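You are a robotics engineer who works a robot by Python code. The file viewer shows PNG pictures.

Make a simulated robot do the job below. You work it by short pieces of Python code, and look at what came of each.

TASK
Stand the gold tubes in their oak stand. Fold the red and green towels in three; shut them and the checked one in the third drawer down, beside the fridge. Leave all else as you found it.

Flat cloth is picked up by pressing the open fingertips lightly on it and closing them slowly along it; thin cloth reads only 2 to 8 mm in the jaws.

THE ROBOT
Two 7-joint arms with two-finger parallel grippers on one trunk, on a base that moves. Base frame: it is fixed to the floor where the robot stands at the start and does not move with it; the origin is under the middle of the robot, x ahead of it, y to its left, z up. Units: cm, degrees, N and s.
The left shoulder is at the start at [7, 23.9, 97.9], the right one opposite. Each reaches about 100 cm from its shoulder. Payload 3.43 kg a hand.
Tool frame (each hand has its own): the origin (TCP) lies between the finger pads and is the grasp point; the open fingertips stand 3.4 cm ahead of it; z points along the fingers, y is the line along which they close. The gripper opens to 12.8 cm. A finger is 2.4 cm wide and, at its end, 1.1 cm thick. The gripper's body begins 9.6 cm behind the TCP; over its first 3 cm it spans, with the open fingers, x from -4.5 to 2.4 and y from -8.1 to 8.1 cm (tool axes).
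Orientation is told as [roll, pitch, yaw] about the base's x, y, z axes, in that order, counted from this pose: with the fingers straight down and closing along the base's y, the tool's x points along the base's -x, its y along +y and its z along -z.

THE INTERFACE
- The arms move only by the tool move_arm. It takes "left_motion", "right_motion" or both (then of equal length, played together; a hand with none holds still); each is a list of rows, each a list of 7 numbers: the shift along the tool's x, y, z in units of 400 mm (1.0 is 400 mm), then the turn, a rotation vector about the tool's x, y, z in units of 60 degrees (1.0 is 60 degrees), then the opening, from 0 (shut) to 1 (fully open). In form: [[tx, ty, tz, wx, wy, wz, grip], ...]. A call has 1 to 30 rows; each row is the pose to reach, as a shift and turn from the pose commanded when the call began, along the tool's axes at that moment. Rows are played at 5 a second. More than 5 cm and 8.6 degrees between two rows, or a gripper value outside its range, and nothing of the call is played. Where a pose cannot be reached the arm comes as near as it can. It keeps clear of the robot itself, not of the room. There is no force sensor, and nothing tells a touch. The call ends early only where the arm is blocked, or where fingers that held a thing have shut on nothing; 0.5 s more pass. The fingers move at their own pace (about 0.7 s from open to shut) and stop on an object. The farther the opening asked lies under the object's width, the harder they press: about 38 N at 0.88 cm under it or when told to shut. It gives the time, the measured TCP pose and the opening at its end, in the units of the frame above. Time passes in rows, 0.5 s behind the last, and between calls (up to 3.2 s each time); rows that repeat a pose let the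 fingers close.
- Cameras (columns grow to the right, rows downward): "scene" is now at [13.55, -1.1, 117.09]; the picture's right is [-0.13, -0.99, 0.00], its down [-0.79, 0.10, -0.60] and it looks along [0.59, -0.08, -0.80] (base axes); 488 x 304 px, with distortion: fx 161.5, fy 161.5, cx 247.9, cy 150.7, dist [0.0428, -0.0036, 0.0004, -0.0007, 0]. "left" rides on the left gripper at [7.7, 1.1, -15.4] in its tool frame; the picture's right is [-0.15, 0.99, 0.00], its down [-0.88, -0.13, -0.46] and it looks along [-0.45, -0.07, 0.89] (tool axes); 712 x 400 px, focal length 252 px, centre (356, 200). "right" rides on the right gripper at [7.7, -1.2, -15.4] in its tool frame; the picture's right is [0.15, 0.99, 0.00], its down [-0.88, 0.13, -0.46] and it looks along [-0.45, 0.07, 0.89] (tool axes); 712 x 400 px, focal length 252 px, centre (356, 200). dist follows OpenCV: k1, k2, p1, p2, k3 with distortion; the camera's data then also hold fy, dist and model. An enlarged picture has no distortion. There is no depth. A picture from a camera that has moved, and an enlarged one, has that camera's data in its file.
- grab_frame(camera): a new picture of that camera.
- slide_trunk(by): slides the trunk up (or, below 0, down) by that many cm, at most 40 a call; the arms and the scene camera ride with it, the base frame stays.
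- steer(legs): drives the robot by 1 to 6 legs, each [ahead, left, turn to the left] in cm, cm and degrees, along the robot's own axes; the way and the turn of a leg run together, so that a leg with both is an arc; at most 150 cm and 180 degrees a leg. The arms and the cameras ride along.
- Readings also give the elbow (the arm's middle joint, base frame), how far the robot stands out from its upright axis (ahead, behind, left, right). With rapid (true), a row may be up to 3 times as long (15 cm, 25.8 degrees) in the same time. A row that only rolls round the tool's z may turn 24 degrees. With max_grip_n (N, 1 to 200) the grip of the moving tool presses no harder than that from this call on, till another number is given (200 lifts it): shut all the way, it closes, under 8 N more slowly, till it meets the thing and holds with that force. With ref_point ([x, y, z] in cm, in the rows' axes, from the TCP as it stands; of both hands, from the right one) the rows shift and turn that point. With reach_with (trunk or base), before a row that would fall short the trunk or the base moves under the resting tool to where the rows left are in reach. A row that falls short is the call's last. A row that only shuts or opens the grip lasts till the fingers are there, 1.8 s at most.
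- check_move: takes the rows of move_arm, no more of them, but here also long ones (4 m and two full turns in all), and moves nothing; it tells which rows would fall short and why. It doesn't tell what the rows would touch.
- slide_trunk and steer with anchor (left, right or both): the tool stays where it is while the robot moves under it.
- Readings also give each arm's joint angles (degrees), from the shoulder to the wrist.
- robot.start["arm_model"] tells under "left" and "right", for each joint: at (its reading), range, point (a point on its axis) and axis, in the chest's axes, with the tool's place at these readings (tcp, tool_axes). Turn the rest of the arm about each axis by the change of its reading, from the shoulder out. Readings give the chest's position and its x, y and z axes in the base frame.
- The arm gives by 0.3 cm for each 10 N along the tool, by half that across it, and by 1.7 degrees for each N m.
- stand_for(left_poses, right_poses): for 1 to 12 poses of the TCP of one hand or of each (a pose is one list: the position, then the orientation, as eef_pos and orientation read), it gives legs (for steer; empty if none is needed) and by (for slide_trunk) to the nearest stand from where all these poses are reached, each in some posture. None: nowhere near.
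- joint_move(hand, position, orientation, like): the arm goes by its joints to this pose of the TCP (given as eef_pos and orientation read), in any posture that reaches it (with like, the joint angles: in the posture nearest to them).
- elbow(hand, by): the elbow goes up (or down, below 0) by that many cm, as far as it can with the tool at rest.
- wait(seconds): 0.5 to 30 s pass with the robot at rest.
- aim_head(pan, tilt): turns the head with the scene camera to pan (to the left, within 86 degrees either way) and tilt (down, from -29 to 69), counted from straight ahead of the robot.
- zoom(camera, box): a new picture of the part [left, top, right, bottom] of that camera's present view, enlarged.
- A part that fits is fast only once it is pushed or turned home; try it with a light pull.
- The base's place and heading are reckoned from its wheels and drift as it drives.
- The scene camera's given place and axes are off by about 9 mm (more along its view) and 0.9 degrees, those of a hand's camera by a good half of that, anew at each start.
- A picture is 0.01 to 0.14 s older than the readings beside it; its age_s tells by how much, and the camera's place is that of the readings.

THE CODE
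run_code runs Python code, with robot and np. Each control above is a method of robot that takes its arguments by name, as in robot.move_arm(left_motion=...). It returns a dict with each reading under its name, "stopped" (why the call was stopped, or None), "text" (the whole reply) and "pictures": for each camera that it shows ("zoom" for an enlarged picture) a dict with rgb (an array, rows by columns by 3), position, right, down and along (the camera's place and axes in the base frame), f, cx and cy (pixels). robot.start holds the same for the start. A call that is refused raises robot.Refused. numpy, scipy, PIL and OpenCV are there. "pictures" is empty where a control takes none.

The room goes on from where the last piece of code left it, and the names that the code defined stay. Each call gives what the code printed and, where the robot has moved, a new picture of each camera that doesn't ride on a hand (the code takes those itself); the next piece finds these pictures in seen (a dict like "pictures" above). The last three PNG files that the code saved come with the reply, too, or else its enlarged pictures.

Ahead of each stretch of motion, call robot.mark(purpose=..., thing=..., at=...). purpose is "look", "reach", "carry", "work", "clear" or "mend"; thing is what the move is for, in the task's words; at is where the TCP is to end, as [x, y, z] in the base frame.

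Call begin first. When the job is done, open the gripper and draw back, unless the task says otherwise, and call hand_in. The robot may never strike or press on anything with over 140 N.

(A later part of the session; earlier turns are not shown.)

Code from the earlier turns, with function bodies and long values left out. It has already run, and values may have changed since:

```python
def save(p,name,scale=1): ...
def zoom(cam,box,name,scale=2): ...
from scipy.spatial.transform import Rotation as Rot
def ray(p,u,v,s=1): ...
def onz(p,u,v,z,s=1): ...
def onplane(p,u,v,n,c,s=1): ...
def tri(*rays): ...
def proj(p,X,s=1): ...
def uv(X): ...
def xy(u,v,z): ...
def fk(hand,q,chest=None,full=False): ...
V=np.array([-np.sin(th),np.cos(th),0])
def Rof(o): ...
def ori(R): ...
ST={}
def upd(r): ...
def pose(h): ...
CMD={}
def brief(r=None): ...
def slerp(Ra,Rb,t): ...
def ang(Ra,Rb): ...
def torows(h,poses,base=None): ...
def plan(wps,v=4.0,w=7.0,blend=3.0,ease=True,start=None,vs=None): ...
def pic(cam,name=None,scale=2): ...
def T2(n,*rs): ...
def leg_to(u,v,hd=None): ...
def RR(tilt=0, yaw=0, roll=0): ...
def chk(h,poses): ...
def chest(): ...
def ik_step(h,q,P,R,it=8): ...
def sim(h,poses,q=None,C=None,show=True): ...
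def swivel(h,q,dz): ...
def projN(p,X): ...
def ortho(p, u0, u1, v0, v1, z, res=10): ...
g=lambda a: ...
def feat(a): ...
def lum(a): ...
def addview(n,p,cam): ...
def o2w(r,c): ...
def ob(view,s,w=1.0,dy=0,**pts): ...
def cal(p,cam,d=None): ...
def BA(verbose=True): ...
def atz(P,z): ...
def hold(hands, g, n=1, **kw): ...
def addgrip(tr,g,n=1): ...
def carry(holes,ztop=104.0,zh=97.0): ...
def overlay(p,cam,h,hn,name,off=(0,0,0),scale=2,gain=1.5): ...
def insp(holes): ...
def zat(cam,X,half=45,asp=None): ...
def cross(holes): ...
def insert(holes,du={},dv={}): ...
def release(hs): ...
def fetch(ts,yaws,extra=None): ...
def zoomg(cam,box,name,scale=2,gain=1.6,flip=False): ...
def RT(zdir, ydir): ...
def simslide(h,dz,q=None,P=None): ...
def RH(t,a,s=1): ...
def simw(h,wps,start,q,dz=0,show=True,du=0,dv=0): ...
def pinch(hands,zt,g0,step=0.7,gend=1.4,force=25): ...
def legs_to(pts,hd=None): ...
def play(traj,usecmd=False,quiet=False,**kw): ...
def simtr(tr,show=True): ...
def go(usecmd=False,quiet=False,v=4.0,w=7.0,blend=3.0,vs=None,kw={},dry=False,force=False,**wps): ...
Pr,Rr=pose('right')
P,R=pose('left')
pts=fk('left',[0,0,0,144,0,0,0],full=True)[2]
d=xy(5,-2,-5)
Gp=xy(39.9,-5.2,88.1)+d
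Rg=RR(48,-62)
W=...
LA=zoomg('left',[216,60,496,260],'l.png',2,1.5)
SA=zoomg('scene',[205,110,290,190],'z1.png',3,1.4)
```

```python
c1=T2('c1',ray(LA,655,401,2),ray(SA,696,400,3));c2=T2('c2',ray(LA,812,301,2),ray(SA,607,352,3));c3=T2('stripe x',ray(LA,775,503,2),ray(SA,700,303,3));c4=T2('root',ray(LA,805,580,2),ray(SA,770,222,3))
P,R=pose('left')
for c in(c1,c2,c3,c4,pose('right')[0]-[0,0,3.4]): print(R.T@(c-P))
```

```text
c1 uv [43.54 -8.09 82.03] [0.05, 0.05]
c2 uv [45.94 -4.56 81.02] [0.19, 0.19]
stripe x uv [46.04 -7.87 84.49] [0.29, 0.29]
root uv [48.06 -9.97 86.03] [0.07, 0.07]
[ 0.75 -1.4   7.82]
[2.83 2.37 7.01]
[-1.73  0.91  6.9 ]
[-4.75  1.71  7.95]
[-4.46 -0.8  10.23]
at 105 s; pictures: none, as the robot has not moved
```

```python
T=P+R@[1.0,0.6,6.2]
tr=plan(dict(left=[(T,R,.47)]),v=2); play(addgrip(tr,0.0),max_grip_n=20)
def Rax(axis,a): return Rot.from_rotvec(np.radians(a)*np.array(axis,float)).as_matrix()
def pair(u,v,z,tilt,sep=9.4,side=48):
    F=Rax(V,-tilt); Rr=F@RR(0,90); Rl=F@RR(side,-90)
    g=xy(u,v,z)
    return (g+V*sep-Rl[:,2]*1.8,Rl,0),(g-Rr[:,2]*2.6,Rr,0)
a=pair(42,-17,84,0,sep=8.5);b=pair(33,-20.5,83.5,-6)
W=dict(left=[a[0],b[0]],right=[a[1],b[1]]); go(dry=True,**W)
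if ST['left_finger_gap']>0.25:
    robot.mark(purpose='carry',thing='checked towel',at=list(b[1][0]))
    go(v=2.5,w=5,**W)
SA=zoomg('scene',[200,110,320,215],'z1.png',3,1.4); LA=cal(pic('left','l.png'),'left'); RA=cal(pic('right','r.png'),'right')
```

```text
t 108.8 stopped None base [-4.81, -15.64, -5.8] out [57.0, 30.0, 65.0, 36.0] chest z 115.41
  left uv [44.7  -5.88 82.94] ori [-0.1, -48.1, -68.1] gap 0.43 q [75.2, 55.6, -105.3, 135.2, 35.1, -34.6, 39.0] elb [ 29.78  41.58 107.7 ]
  right uv [ 46.53 -12.48  87.69] ori [0.3, -0.2, 40.1] gap 0.41 q [82.1, 13.3, -87.0, 109.1, 83.0, -93.2, 49.4] elb [ 46.03 -46.52 109.8 ]
sim left min [  77.   36. -147.  128.   38.  -32.   -3.] max [ 112.   55. -107.  139.   76.    5.   36.] elb min [ 30.  32. 108.] max [ 38.  42. 126.] err 3.3 BAD
sim right min [ 80.  14. -90. 109.  82. -93.  13.] max [ 82.  23. -87. 133.  86. -91.  46.] elb min [ 44. -53. 108.] max [ 46. -47. 110.] err 0.0 
sim left min [  77.   37. -147.  128.   37.  -33.   -1.] max [ 112.   55. -107.  139.   74.    4.   37.] elb min [ 30.  33. 108.] max [ 38.  42. 126.] err 2.41 BAD
Traceback (most recent call last):
  File "code53", line 13, in <module>
    go(v=2.5,w=5,**W)
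    ~~^^^^^^^^^^^^^^^
  File "code48", line 32, in go
    if not ok and not force: raise RuntimeError('sim says no')
                             ^^^^^^^^^^^^^^^^^^^^^^^^^^^^^^^^^
RuntimeError: sim says no
at 109 s; pictures: scene
```

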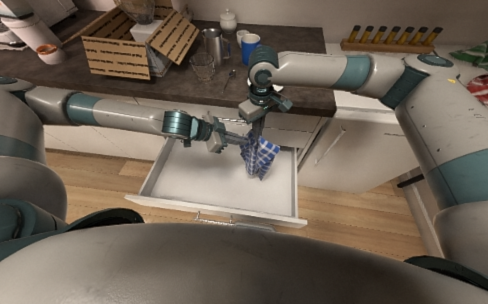

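```python
for side,t0 in((30,-10),(25,-12),(30,0)):
    a=pair(42,-17,84,0,sep=8.5,side=38);b=pair(33,-20.5,83.5,t0,side=side)
    c=pair(40,-20.5,72,8,side=side);d_=pair(50,-20.5,58,30,side=side);e=pair(58.5,-20.5,49.6,42,side=side)
    W=dict(left=[x[0] for x in(a,b,c,d_,e)],right=[x[1] for x in(a,b,c,d_,e)]); go(dry=True,**W)
def handpts(P,R,gap=0.5):
    L=[[x,y,z] for x in(-4.5,2.4) for y in(-7,7) for z in(-9.6,-12.6,-15.5)]+[[x,y,3.4] for x in(-1.2,1.2) for y in(-gap/2-1.1,gap/2+1.1)]+[[x,y,z] for x in(6,9.7) for y in (-3,3) for z in(-14,-17.5)]
    return np.array([uv(P+R@np.array(p)) for p in L])
for k in(0,1):
    X=handpts(*e[k][:2]); print(X.min(0),X.max(0)); print(X[X[:,2]>57][np.argsort(-X[X[:,2]>57][:,0])[:3]])
```

```text
sim left min [  46.   27. -131.   78.  -20.  -38.   -6.] max [ 105.   55. -103.  136.   82.  -22.   36.] elb min [30. 25. 87.] max [ 41.  41. 122.] err 0.0 
sim right min [  53.   14. -114.   82.    5.  -93.   13.] max [ 82.  23. -87. 130.  88. -64.  46.] elb min [ 37. -54.  89.] max [ 46. -47. 110.] err 0.0 
sim left min [  52.   24. -132.   80.  -18.  -43.   -6.] max [ 107.   55. -107.  135.   85.  -22.   36.] elb min [30. 23. 90.] max [ 42.  41. 124.] err 0.0 
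sim right min [  53.   14. -114.   82.    5.  -93.   12.] max [ 82.  24. -87. 129.  89. -64.  46.] elb min [ 37. -54.  89.] max [ 46. -47. 110.] err 0.0 
sim left min [  46.   27. -131.   78.  -20.  -40.   -4.] max [ 104.   55. -103.  142.   80.  -22.   36.] elb min [30. 25. 87.] max [ 40.  41. 121.] err 0.0 
sim right min [  53.   14. -115.   82.    5.  -93.   13.] max [ 82.  23. -87. 135.  83. -64.  46.] elb min [ 37. -53.  89.] max [ 46. -47. 110.] err 0.0 
[ 41.77 -12.94  47.22] [60.83  6.95 67.09]
[[57.9  -3.32 60.73]
 [56.16 -1.82 62.66]
 [55.59 -9.3  63.29]]
[ 41.19 -30.2   48.1 ] [ 60.04 -16.    67.73]
[[ 55.54 -16.    63.35]
 [ 55.54 -22.9   63.35]
 [ 53.53 -16.    65.58]]
at 109 s; pictures: none, as the robot has not moved
```

```python
side=30
a=pair(42,-17,84,0,sep=8.5,side=38);b=pair(33,-20.5,83,-8,side=side)
robot.mark(purpose='carry',thing='checked towel',at=list(b[1][0]))
go(v=2.5,w=5,left=[a[0],b[0]],right=[a[1],b[1]])
SA=zoomg('scene',[200,120,320,225],'z1.png',3,1.4); LA=cal(pic('left','l.png'),'left'); RA=cal(pic('right','r.png'),'right')
```

```text
t 112.5 stopped None base [-4.81, -15.64, -5.8] out [55.0, 30.0, 56.0, 44.0] chest z 115.34
  left uv [ 33.21 -10.38  84.49] ori [-9.3, -29.9, -91.1] gap 0.43 q [98.7, 37.4, -123.1, 139.0, 72.8, -35.7, 15.4] elb [ 39.53  31.93 119.  ]
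  right uv [ 33.32 -20.32  85.65] ori [7.6, 0.1, 83.9] gap 0.38 q [79.5, 22.4, -90.4, 132.1, 86.8, -90.8, 19.9] elb [ 44.1  -53.15 107.9 ]
at 114 s; pictures: scene, z1.png, l.png, r.png
```

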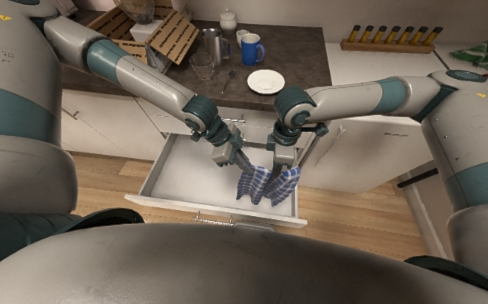

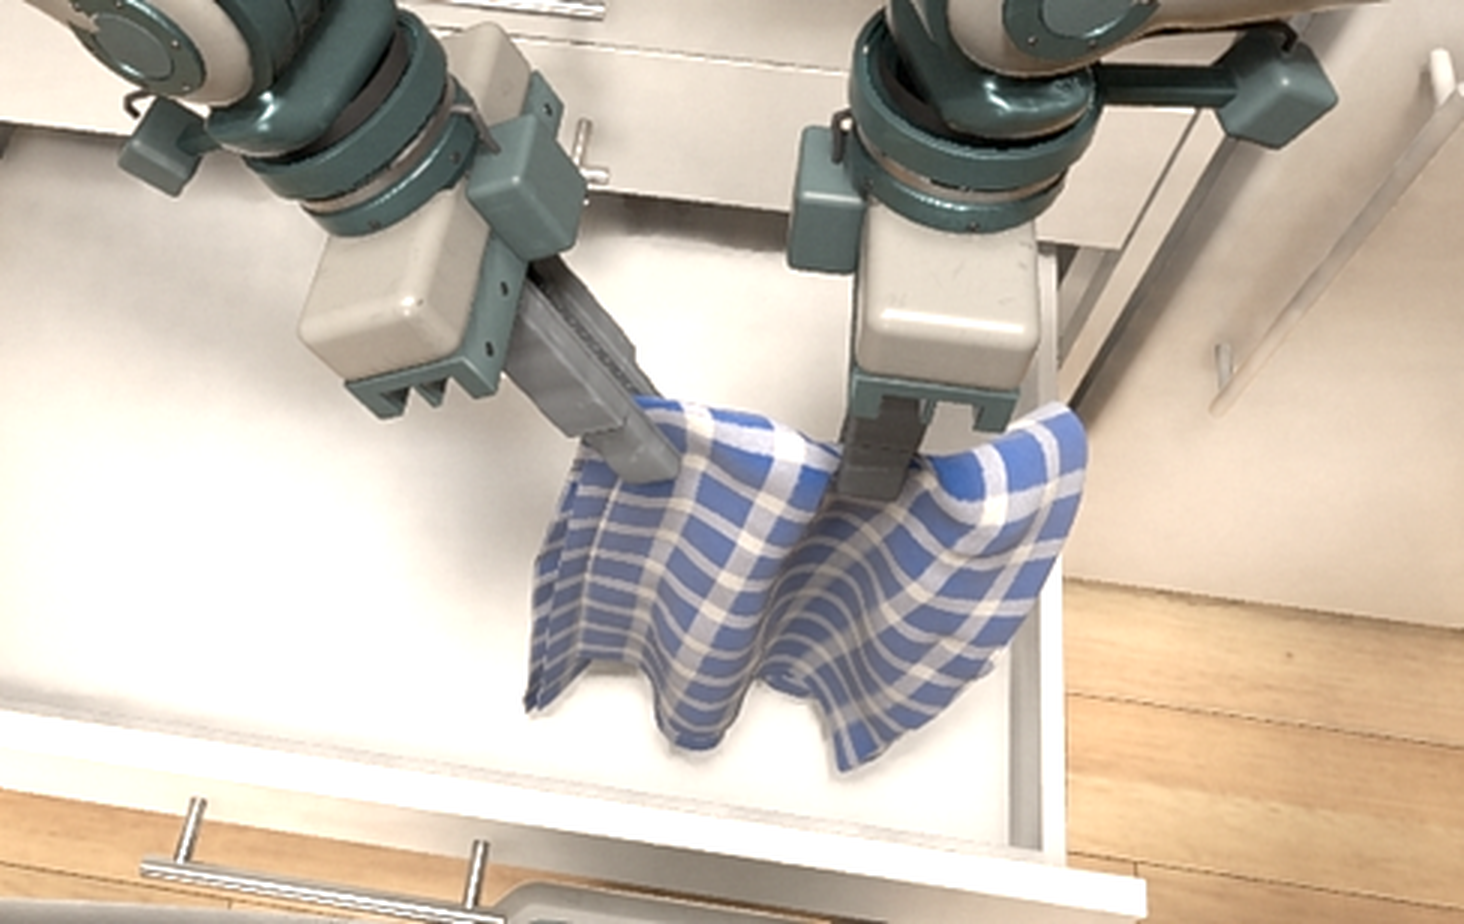

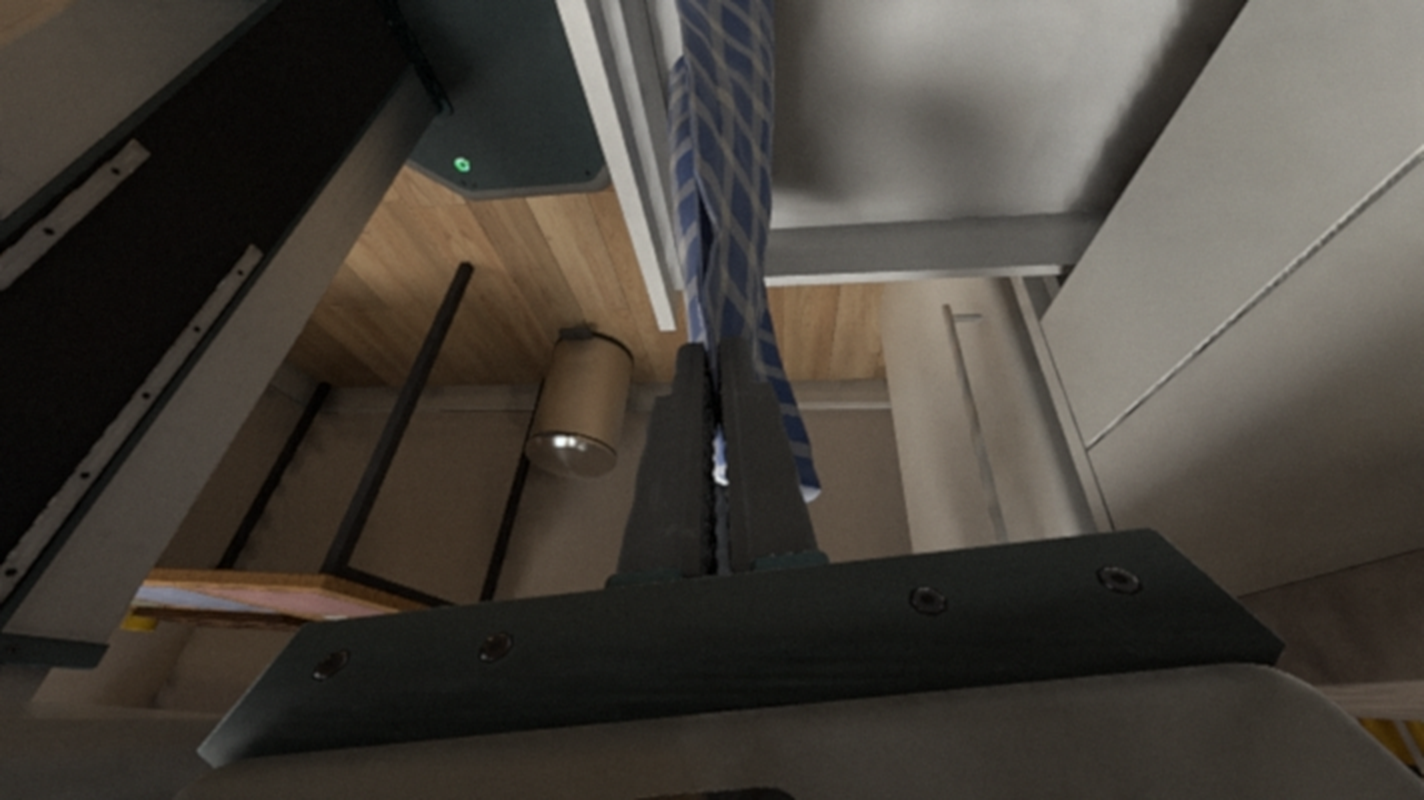

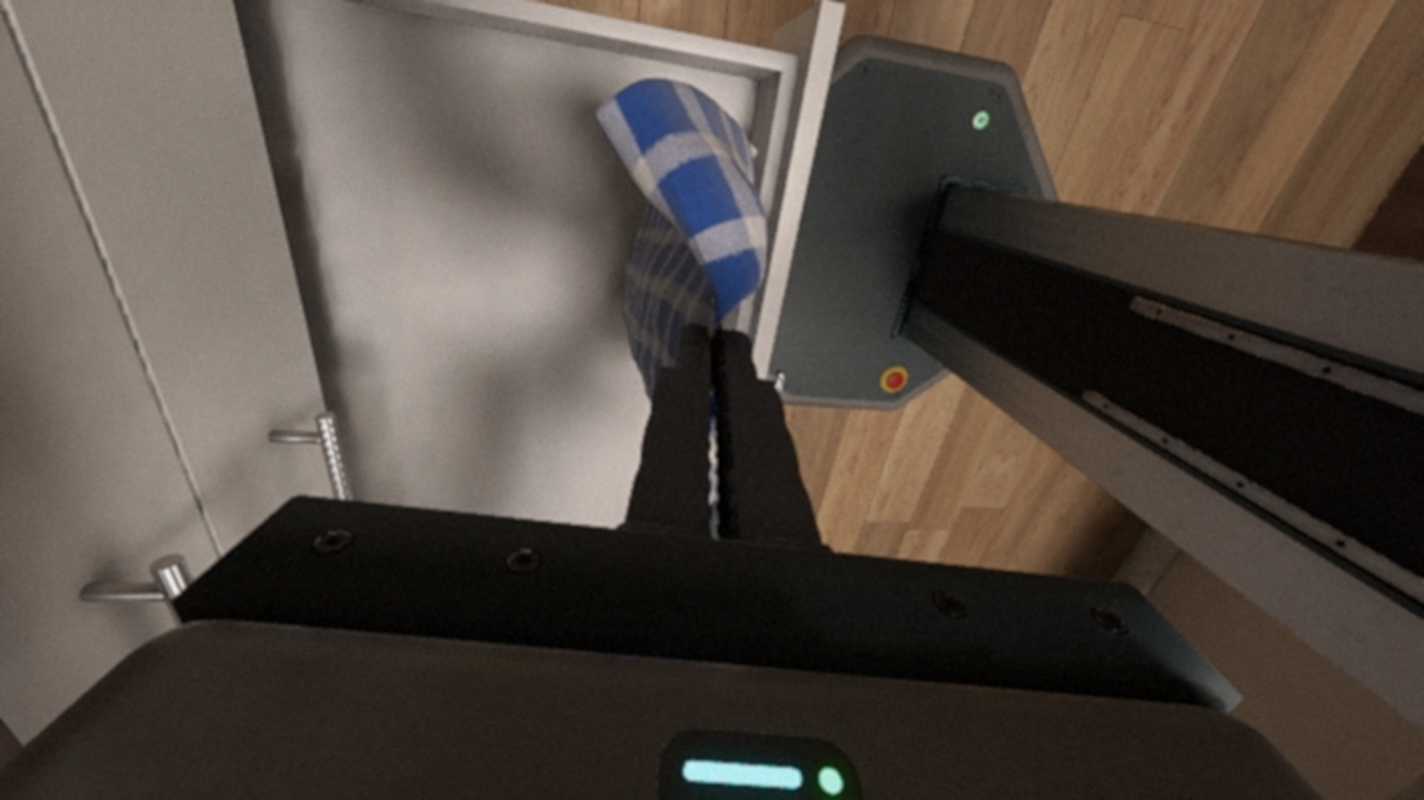

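```python
def clear2(P,R,gap=.5):
    L=[[x,y,z] for x in(-2.4,0,2.4) for y in np.linspace(-7.2,7.2,9) for z in np.linspace(-9.6,-15.5,5)]+[[-4.7,y,z] for y in(-2,2) for z in(-11,-16)]+[[x,y,z] for x in(-1.2,1.2) for y in(-gap/2-1.8,gap/2+1.8) for z in np.linspace(-9.6,0,6)]+[[x,y,3.4] for x in(-1.2,1.2) for y in(-gap/2-1.1,gap/2+1.1)]+[[x,y,z] for x in(6,9.7) for y in (-3,3) for z in(-14,-17.5)]
    X=np.array([uv(P+R@np.array(p)) for p in L])
    dh=np.sqrt((X[:,0]-57.2)**2+(X[:,2]-65.1)**2+np.clip(-6.4-X[:,1],0,99)**2+np.clip(X[:,1]-13.7,0,99)**2).min()-.6
    df=np.hypot(np.clip(60.8-X[:,0],0,99),np.clip(58.6-X[:,2],0,99)).min()
    return dict(handle=round(dh,1),front=round(df,1),floor=round(X[:,2].min()-47.4,1),vmin=round(X[:,1].min(),1))
for u,t in((59.5,50),(60.5,55),(61,60)):
    e=pair(u,-20.5,50.4,t,side=25); print(u,t,clear2(*e[0][:2],2.5),clear2(*e[1][:2],2.5))
def seq(ue,te):
    return [pair(29.5,-20.3,80,-15,side=28),pair(33,-20.3,77,-8,side=28),pair(42,-20.3,70,12,side=27),pair(52,-20.3,59,38,side=25),pair(ue,-20.3,50.4,te,side=25)]
S=seq(60.5,55); W=dict(left=[x[0] for x in S],right=[x[1] for x in S]); tr=go(dry=True,v=2.5,w=5,**W)
print(min(clear2(*p[:2])['handle'] for p in tr['left']),min(clear2(*p[:2])['front'] for p in tr['left']))
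```

```text
59.5 50 {'handle': np.float64(2.0), 'front': np.float64(3.8), 'floor': np.float64(-0.1), 'vmin': np.float64(-12.9)} {'handle': np.float64(11.4), 'front': np.float64(4.1), 'floor': np.float64(0.7), 'vmin': np.float64(-30.2)}
60.5 55 {'handle': np.float64(2.4), 'front': np.float64(3.8), 'floor': np.float64(-0.0), 'vmin': np.float64(-12.9)} {'handle': np.float64(11.5), 'front': np.float64(3.8), 'floor': np.float64(0.6), 'vmin': np.float64(-30.2)}
61 60 {'handle': np.float64(3.0), 'front': np.float64(4.0), 'floor': np.float64(-0.0), 'vmin': np.float64(-12.9)} {'handle': np.float64(11.7), 'front': np.float64(4.0), 'floor': np.float64(0.6), 'vmin': np.float64(-30.2)}
sim left min [  44.   25. -126.   76.  -39.  -46.   14.] max [  98.   37. -104.  138.   76.  -35.   38.] elb min [31. 23. 86.] max [ 41.  32. 118.] err 0.0 
sim right min [  51.   12. -118.   77.  -10.  -90.   16.] max [ 78.  23. -91. 131.  87. -69.  31.] elb min [ 36. -53.  87.] max [ 44. -46. 107.] err 0.0 
1.2 3.8
at 114 s; pictures: none, as the robot has not moved
```

```python
S=[pair(29.5,-20.3,80,-15,side=28),pair(33,-20.3,77,-8,side=28),pair(42,-20.3,70,10,side=24),pair(51,-20.3,59,30,side=17),pair(57.5,-20.3,50.0,36,side=14)]
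X=[pair(61.5,-20.3,53,60,side=14),pair(50,-20.3,60,50,side=20)]
W=dict(left=[x[0] for x in S+X],right=[x[1] for x in S+X]); tr=go(dry=True,v=1.5,w=4,**W)
for h in tr: print({k:min(clear2(*p[:2],2.0)[k] for p in tr[h]) for k in('handle','front','floor','vmin')})
W=dict(left=[x[0] for x in S],right=[x[1] for x in S])
if min(clear2(*p[:2],2.0)['handle'] for p in tr['left'])>1.0:
    robot.mark(purpose='carry',thing='checked towel',at=list(S[-1][1][0]))
    go(v=2.5,w=5,**W)
    SA=zoomg('scene',[200,120,320,225],'z1.png',3,1.2); LA=cal(pic('left','l.png'),'left'); RA=cal(pic('right','r.png'),'right')
```

```text
sim left min [  51.   20. -126.   82.  -26.  -63.   14.] max [  98.   37. -116.  138.   76.  -35.   35.] elb min [35. 20. 89.] max [ 41.  32. 119.] err 0.0 
sim right min [  51.   14. -116.   82.  -13.  -90.   14.] max [ 79.  23. -91. 131.  87. -65.  29.] elb min [ 36. -54.  88.] max [ 44. -47. 107.] err 0.0 
{'handle': np.float64(0.7), 'front': np.float64(1.7), 'floor': np.float64(0.5), 'vmin': np.float64(-13.1)}
{'handle': np.float64(10.9), 'front': np.float64(1.8), 'floor': np.float64(1.3), 'vmin': np.float64(-30.0)}
at 114 s; pictures: none, as the robot has not moved
```

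```python
S=[pair(29.5,-20.5,80,-15,side=28),pair(33,-20.7,77,-8,side=28),pair(42,-21,70,12,side=22),pair(50.5,-21.3,59,33,side=13),pair(57.3,-21.3,50.0,39,side=11)]
X=[pair(61,-21.3,52.5,60,side=11),pair(50,-21.3,59,52,side=18)]
tr=go(dry=True,v=1.5,w=4,left=[x[0] for x in S+X],right=[x[1] for x in S+X])
for h in tr: print({k:min(clear2(*p[:2],2.0)[k] for p in tr[h]) for k in('handle','front','floor','vmin')})
W=dict(left=[x[0] for x in S],right=[x[1] for x in S])
if min(clear2(*p[:2],2.0)['handle'] for p in tr['left'])>1.3:
    robot.mark(purpose='carry',thing='checked towel',at=list(S[-1][1][0]))
    go(v=2.5,w=5,**W)
    SA=zoomg('scene',[200,120,320,225],'z1.png',3,1.2); LA=cal(pic('left','l.png'),'left'); RA=cal(pic('right','r.png'),'right')
```

```text
sim left min [  54.   16. -125.   82.  -22.  -69.   14.] max [  98.   37. -122.  138.   75.  -35.   39.] elb min [37. 18. 89.] max [ 42.  32. 119.] err 0.0 
sim right min [  51.   15. -117.   82.  -14.  -90.   15.] max [ 79.  24. -91. 131.  88. -67.  30.] elb min [ 36. -54.  88.] max [ 44. -48. 107.] err 0.0 
{'handle': np.float64(1.6), 'front': np.float64(2.4), 'floor': np.float64(0.5), 'vmin': np.float64(-14.1)}
{'handle': np.float64(12.1), 'front': np.float64(2.6), 'floor': np.float64(1.3), 'vmin': np.float64(-31.0)}
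t 118.8 stopped None base [-4.81, -15.64, -5.8] out [62.0, 30.0, 42.0, 41.0] chest z 115.44
  left uv [ 56.08 -11.71  51.61] ori [39.4, -8.6, -103.2] gap 0.43 q [59.1, 17.0, -123.1, 85.7, 2.3, -51.3, 31.0] elb [38.97 17.9  92.5 ]
  right uv [ 55.42 -21.46  51.9 ] ori [-38.4, 0.2, 84.4] gap 0.38 q [54.4, 16.3, -114.5, 86.1, 8.6, -65.0, 19.7] elb [ 37.34 -49.02  89.9 ]
at 119 s; pictures: scene, z1.png, l.png, r.png
```

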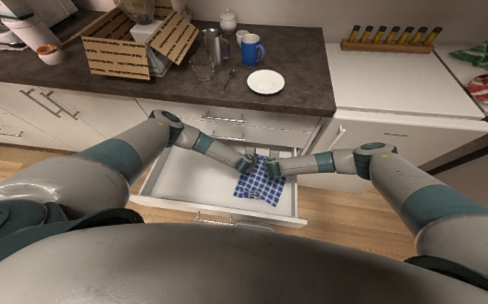

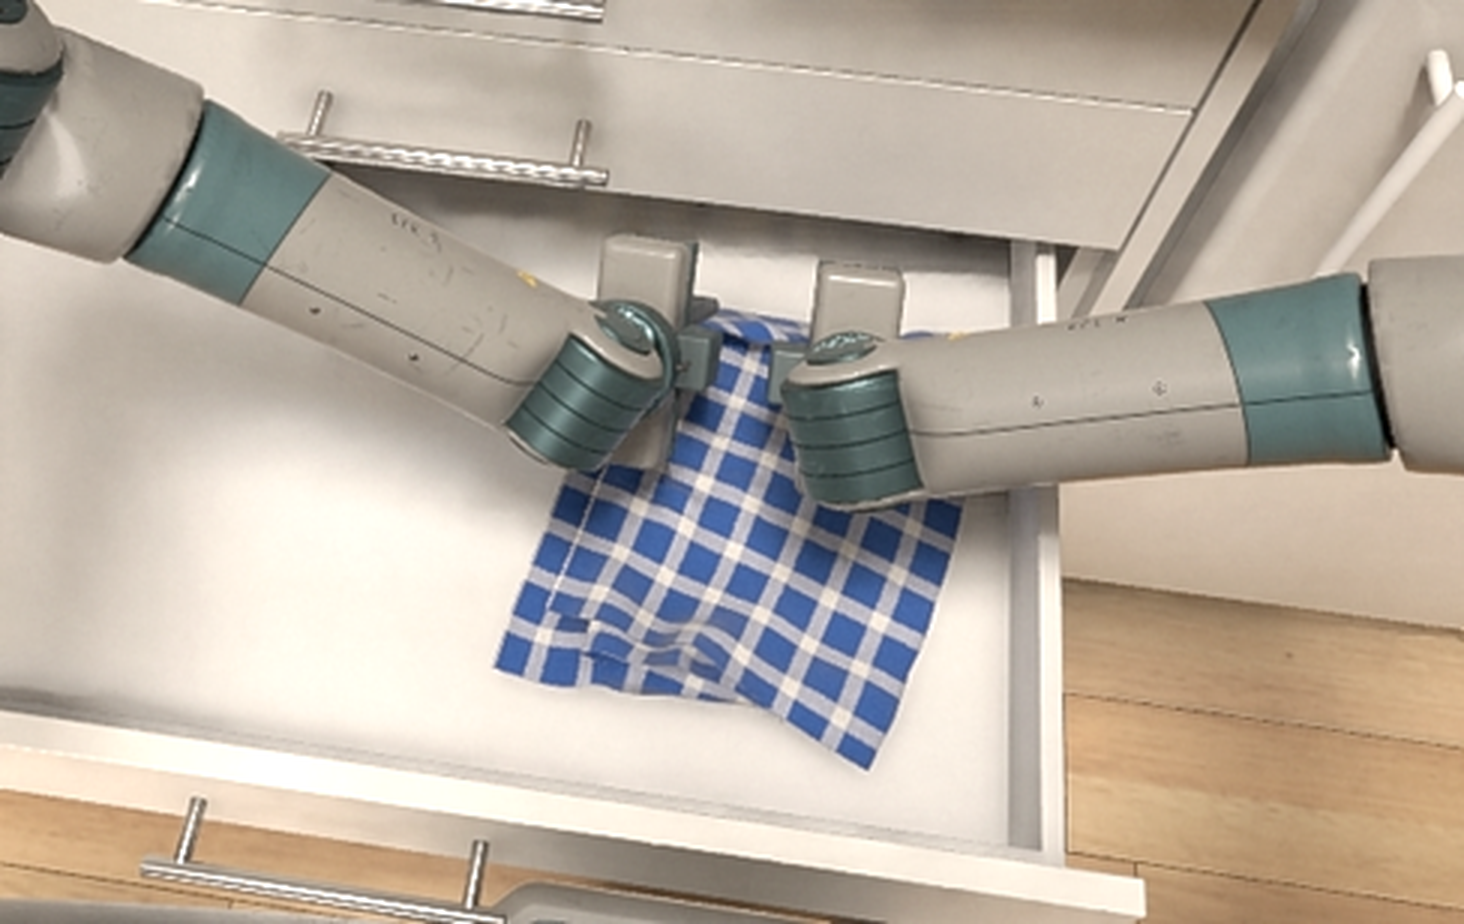

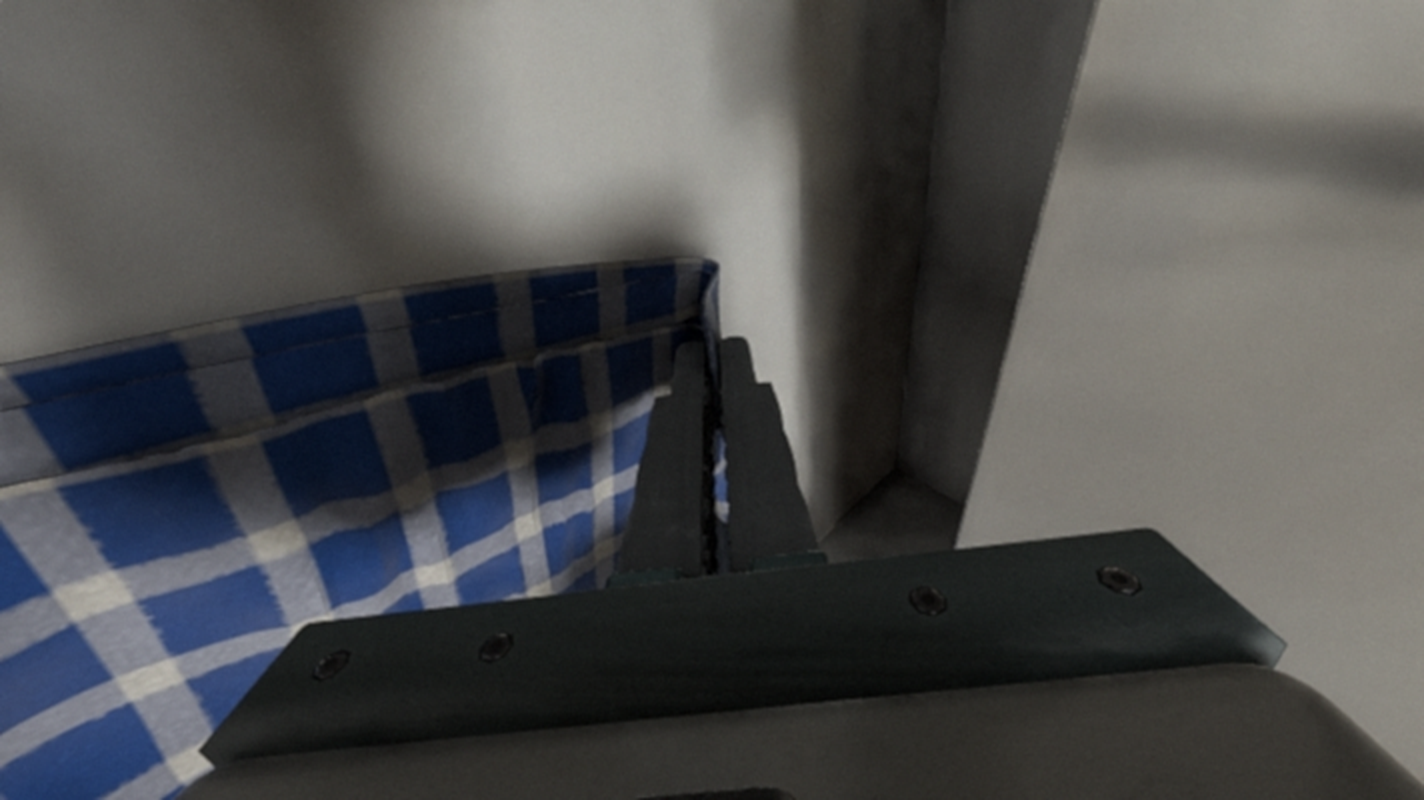

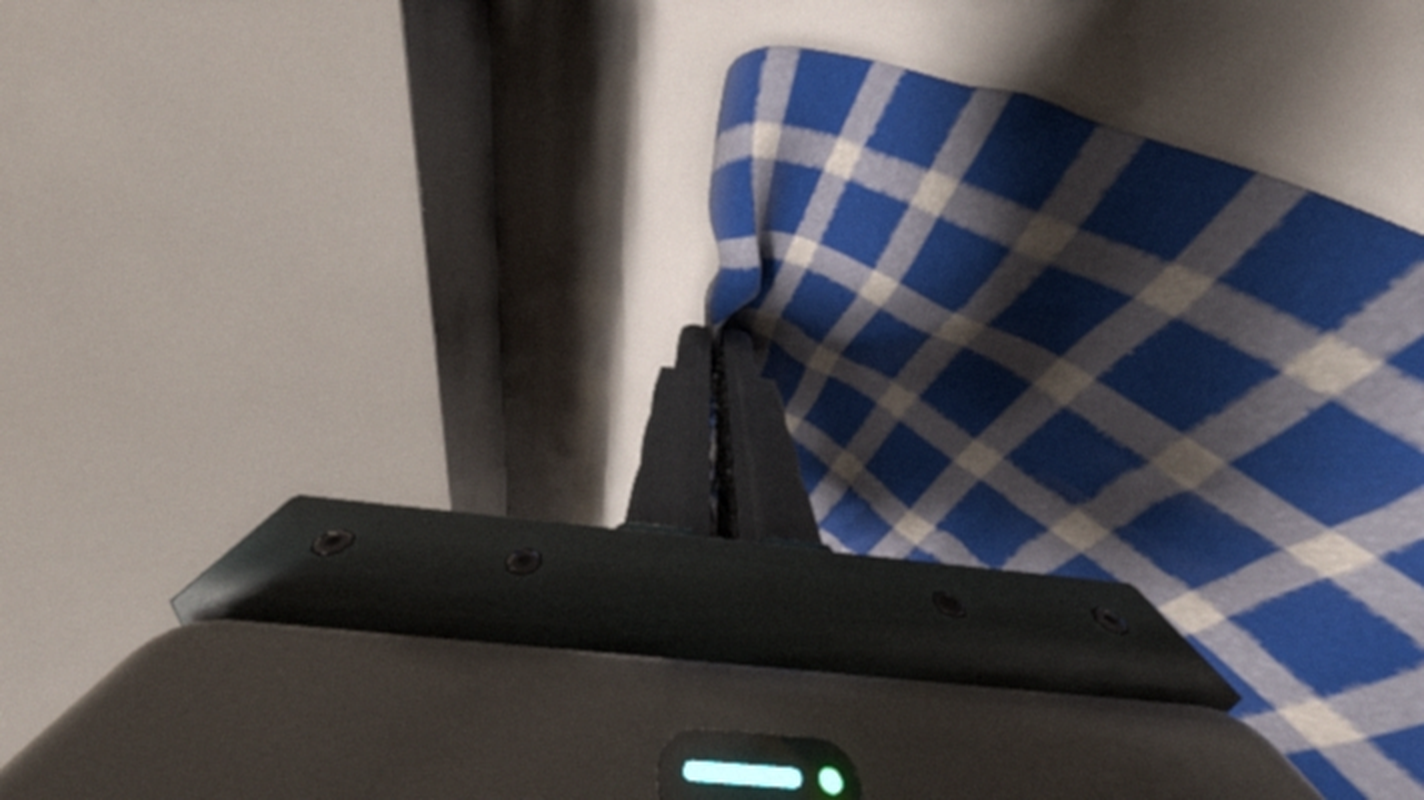

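```python
robot.mark(purpose='clear',thing='checked towel',at=list(xy(44,-32,82)))
hold(['left','right'],0.17,quiet=True)
g=lambda p,gg=0.17:(p[0],p[1],gg)
W=dict(left=[g(X[0][0]),g(X[1][0]),(xy(45,-3,70),RR(10,-80),.3),(xy(43,6,82),RR(0,-70),.35)],right=[g(X[0][1]),g(X[1][1]),(xy(45,-26,70),RR(8,75),.3),(xy(44,-33,82),RR(0,60),.35)])
go(vs=[1.5,3,4,4],blend=1.5,**W)
SA=zoomg('scene',[215,140,315,220],'z1.png',3,1.2); LA=cal(pic('left','l.png'),'left'); RA=cal(pic('right','r.png'),'right')
```

```text
t 125.6 stopped None base [-4.81, -15.64, -5.8] out [54.0, 30.0, 60.0, 57.0] chest z 115.45
  left uv [42.98  6.23 81.7 ] ori [0.1, 0.2, -76.1] gap 4.44 q [100.8, 44.5, -122.6, 128.7, 79.7, -66.0, 14.1] elb [ 36.28  36.12 119.9 ]
  right uv [ 43.87 -32.95  81.97] ori [-0.2, 0.0, 54.0] gap 4.37 q [76.4, 42.0, -90.2, 126.3, 75.9, -88.6, 24.7] elb [ 37.08 -66.04 107.5 ]
at 126 s; pictures: scene, z1.png, l.png, r.png
```

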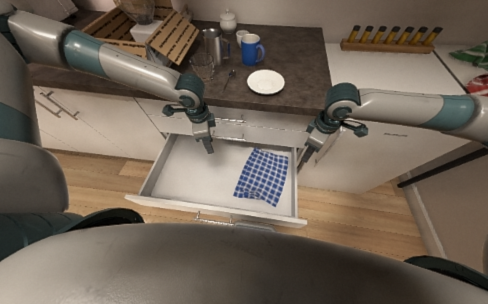

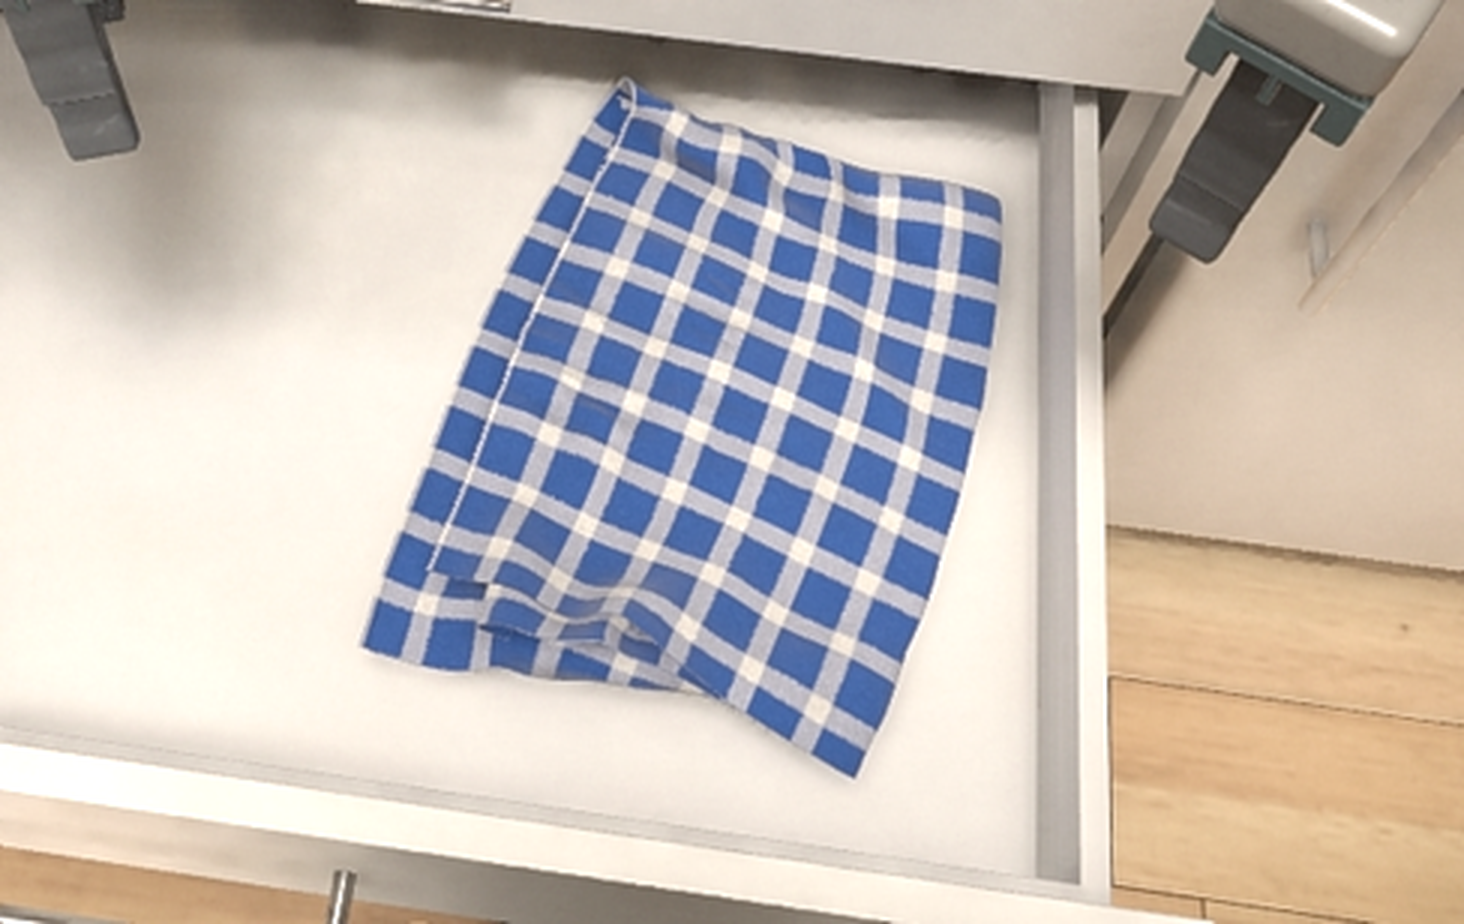

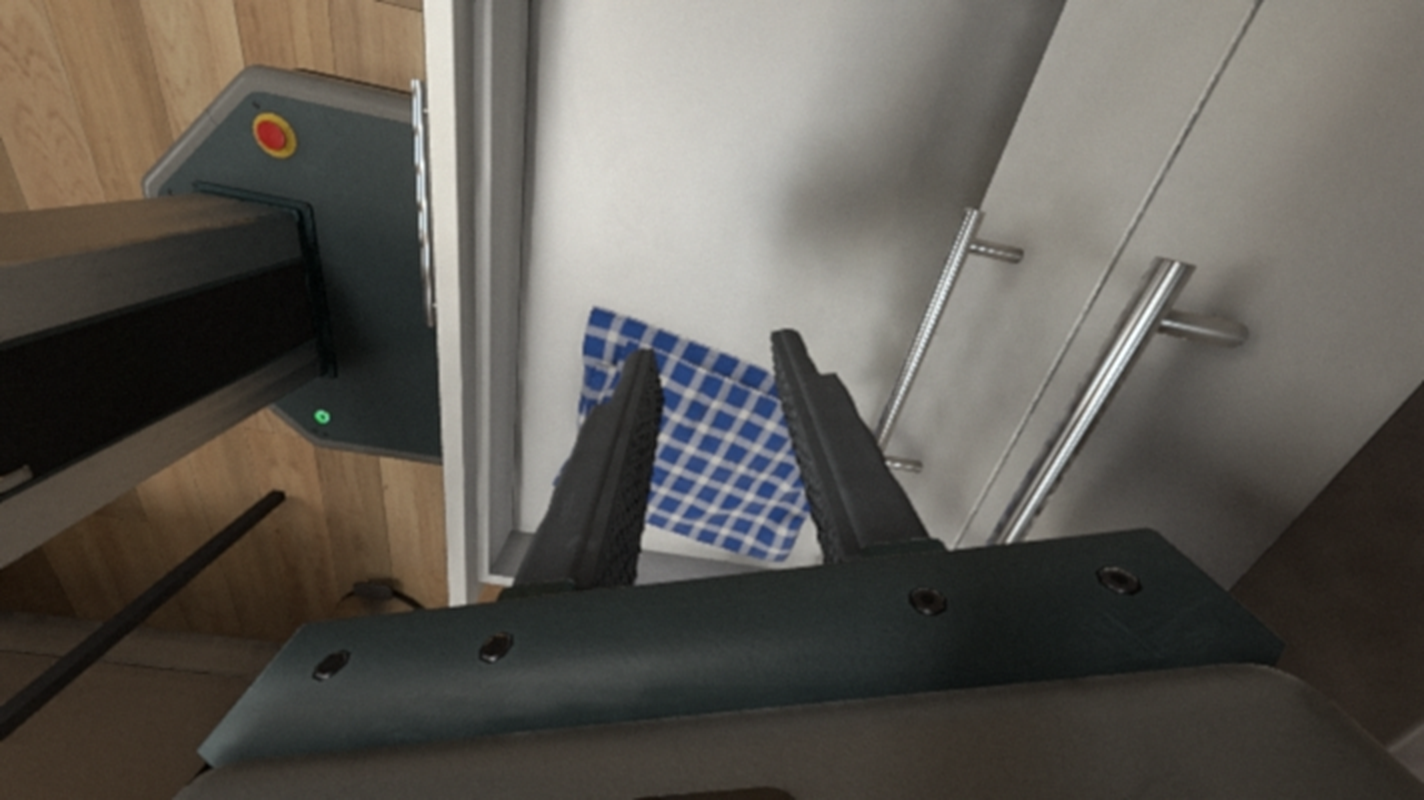

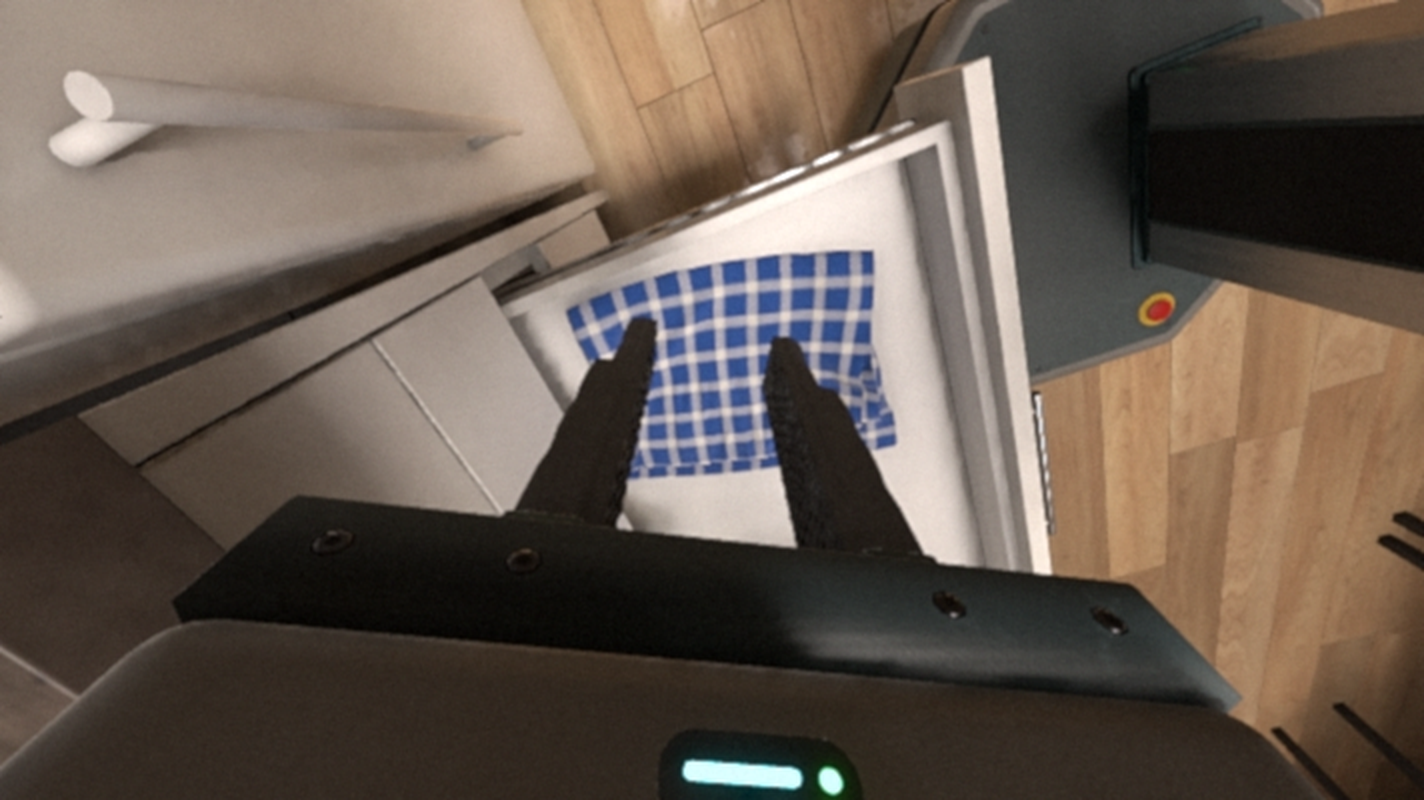

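```python
robot.mark(purpose='reach',thing='red towel',at=list(xy(72,-101,89)))
upd(robot.slide_trunk(by=20)); r=upd(robot.steer(legs=[leg_to(17,-68)])); CMD.clear(); print(r['stopped'])
upd(robot.aim_head(pan=-8,tilt=45)); brief()
SB=cal(pic('scene','s.png',3),'scene'); LB=cal(pic('left','l.png'),'left'); RB2=cal(pic('right','r.png'),'right')
```

```text
None
t 133.4 stopped None base [10.37, -69.3, -6.2] out [54.0, 30.0, 60.0, 57.0] chest z 135.35
  left uv [ 63.29 -45.92 101.72] ori [0.1, 0.2, -76.5] gap 4.44 q [101.3, 44.4, -123.1, 128.8, 80.0, -65.7, 14.1] elb [ 56.65 -16.06 140.  ]
  right uv [ 63.88 -85.16 101.97] ori [-0.2, 0.0, 53.5] gap 4.37 q [76.8, 42.0, -90.6, 126.4, 76.2, -88.3, 24.7] elb [  56.76 -118.29  127.6 ]
at 133 s; pictures: scene, s.png, l.png, r.png
```

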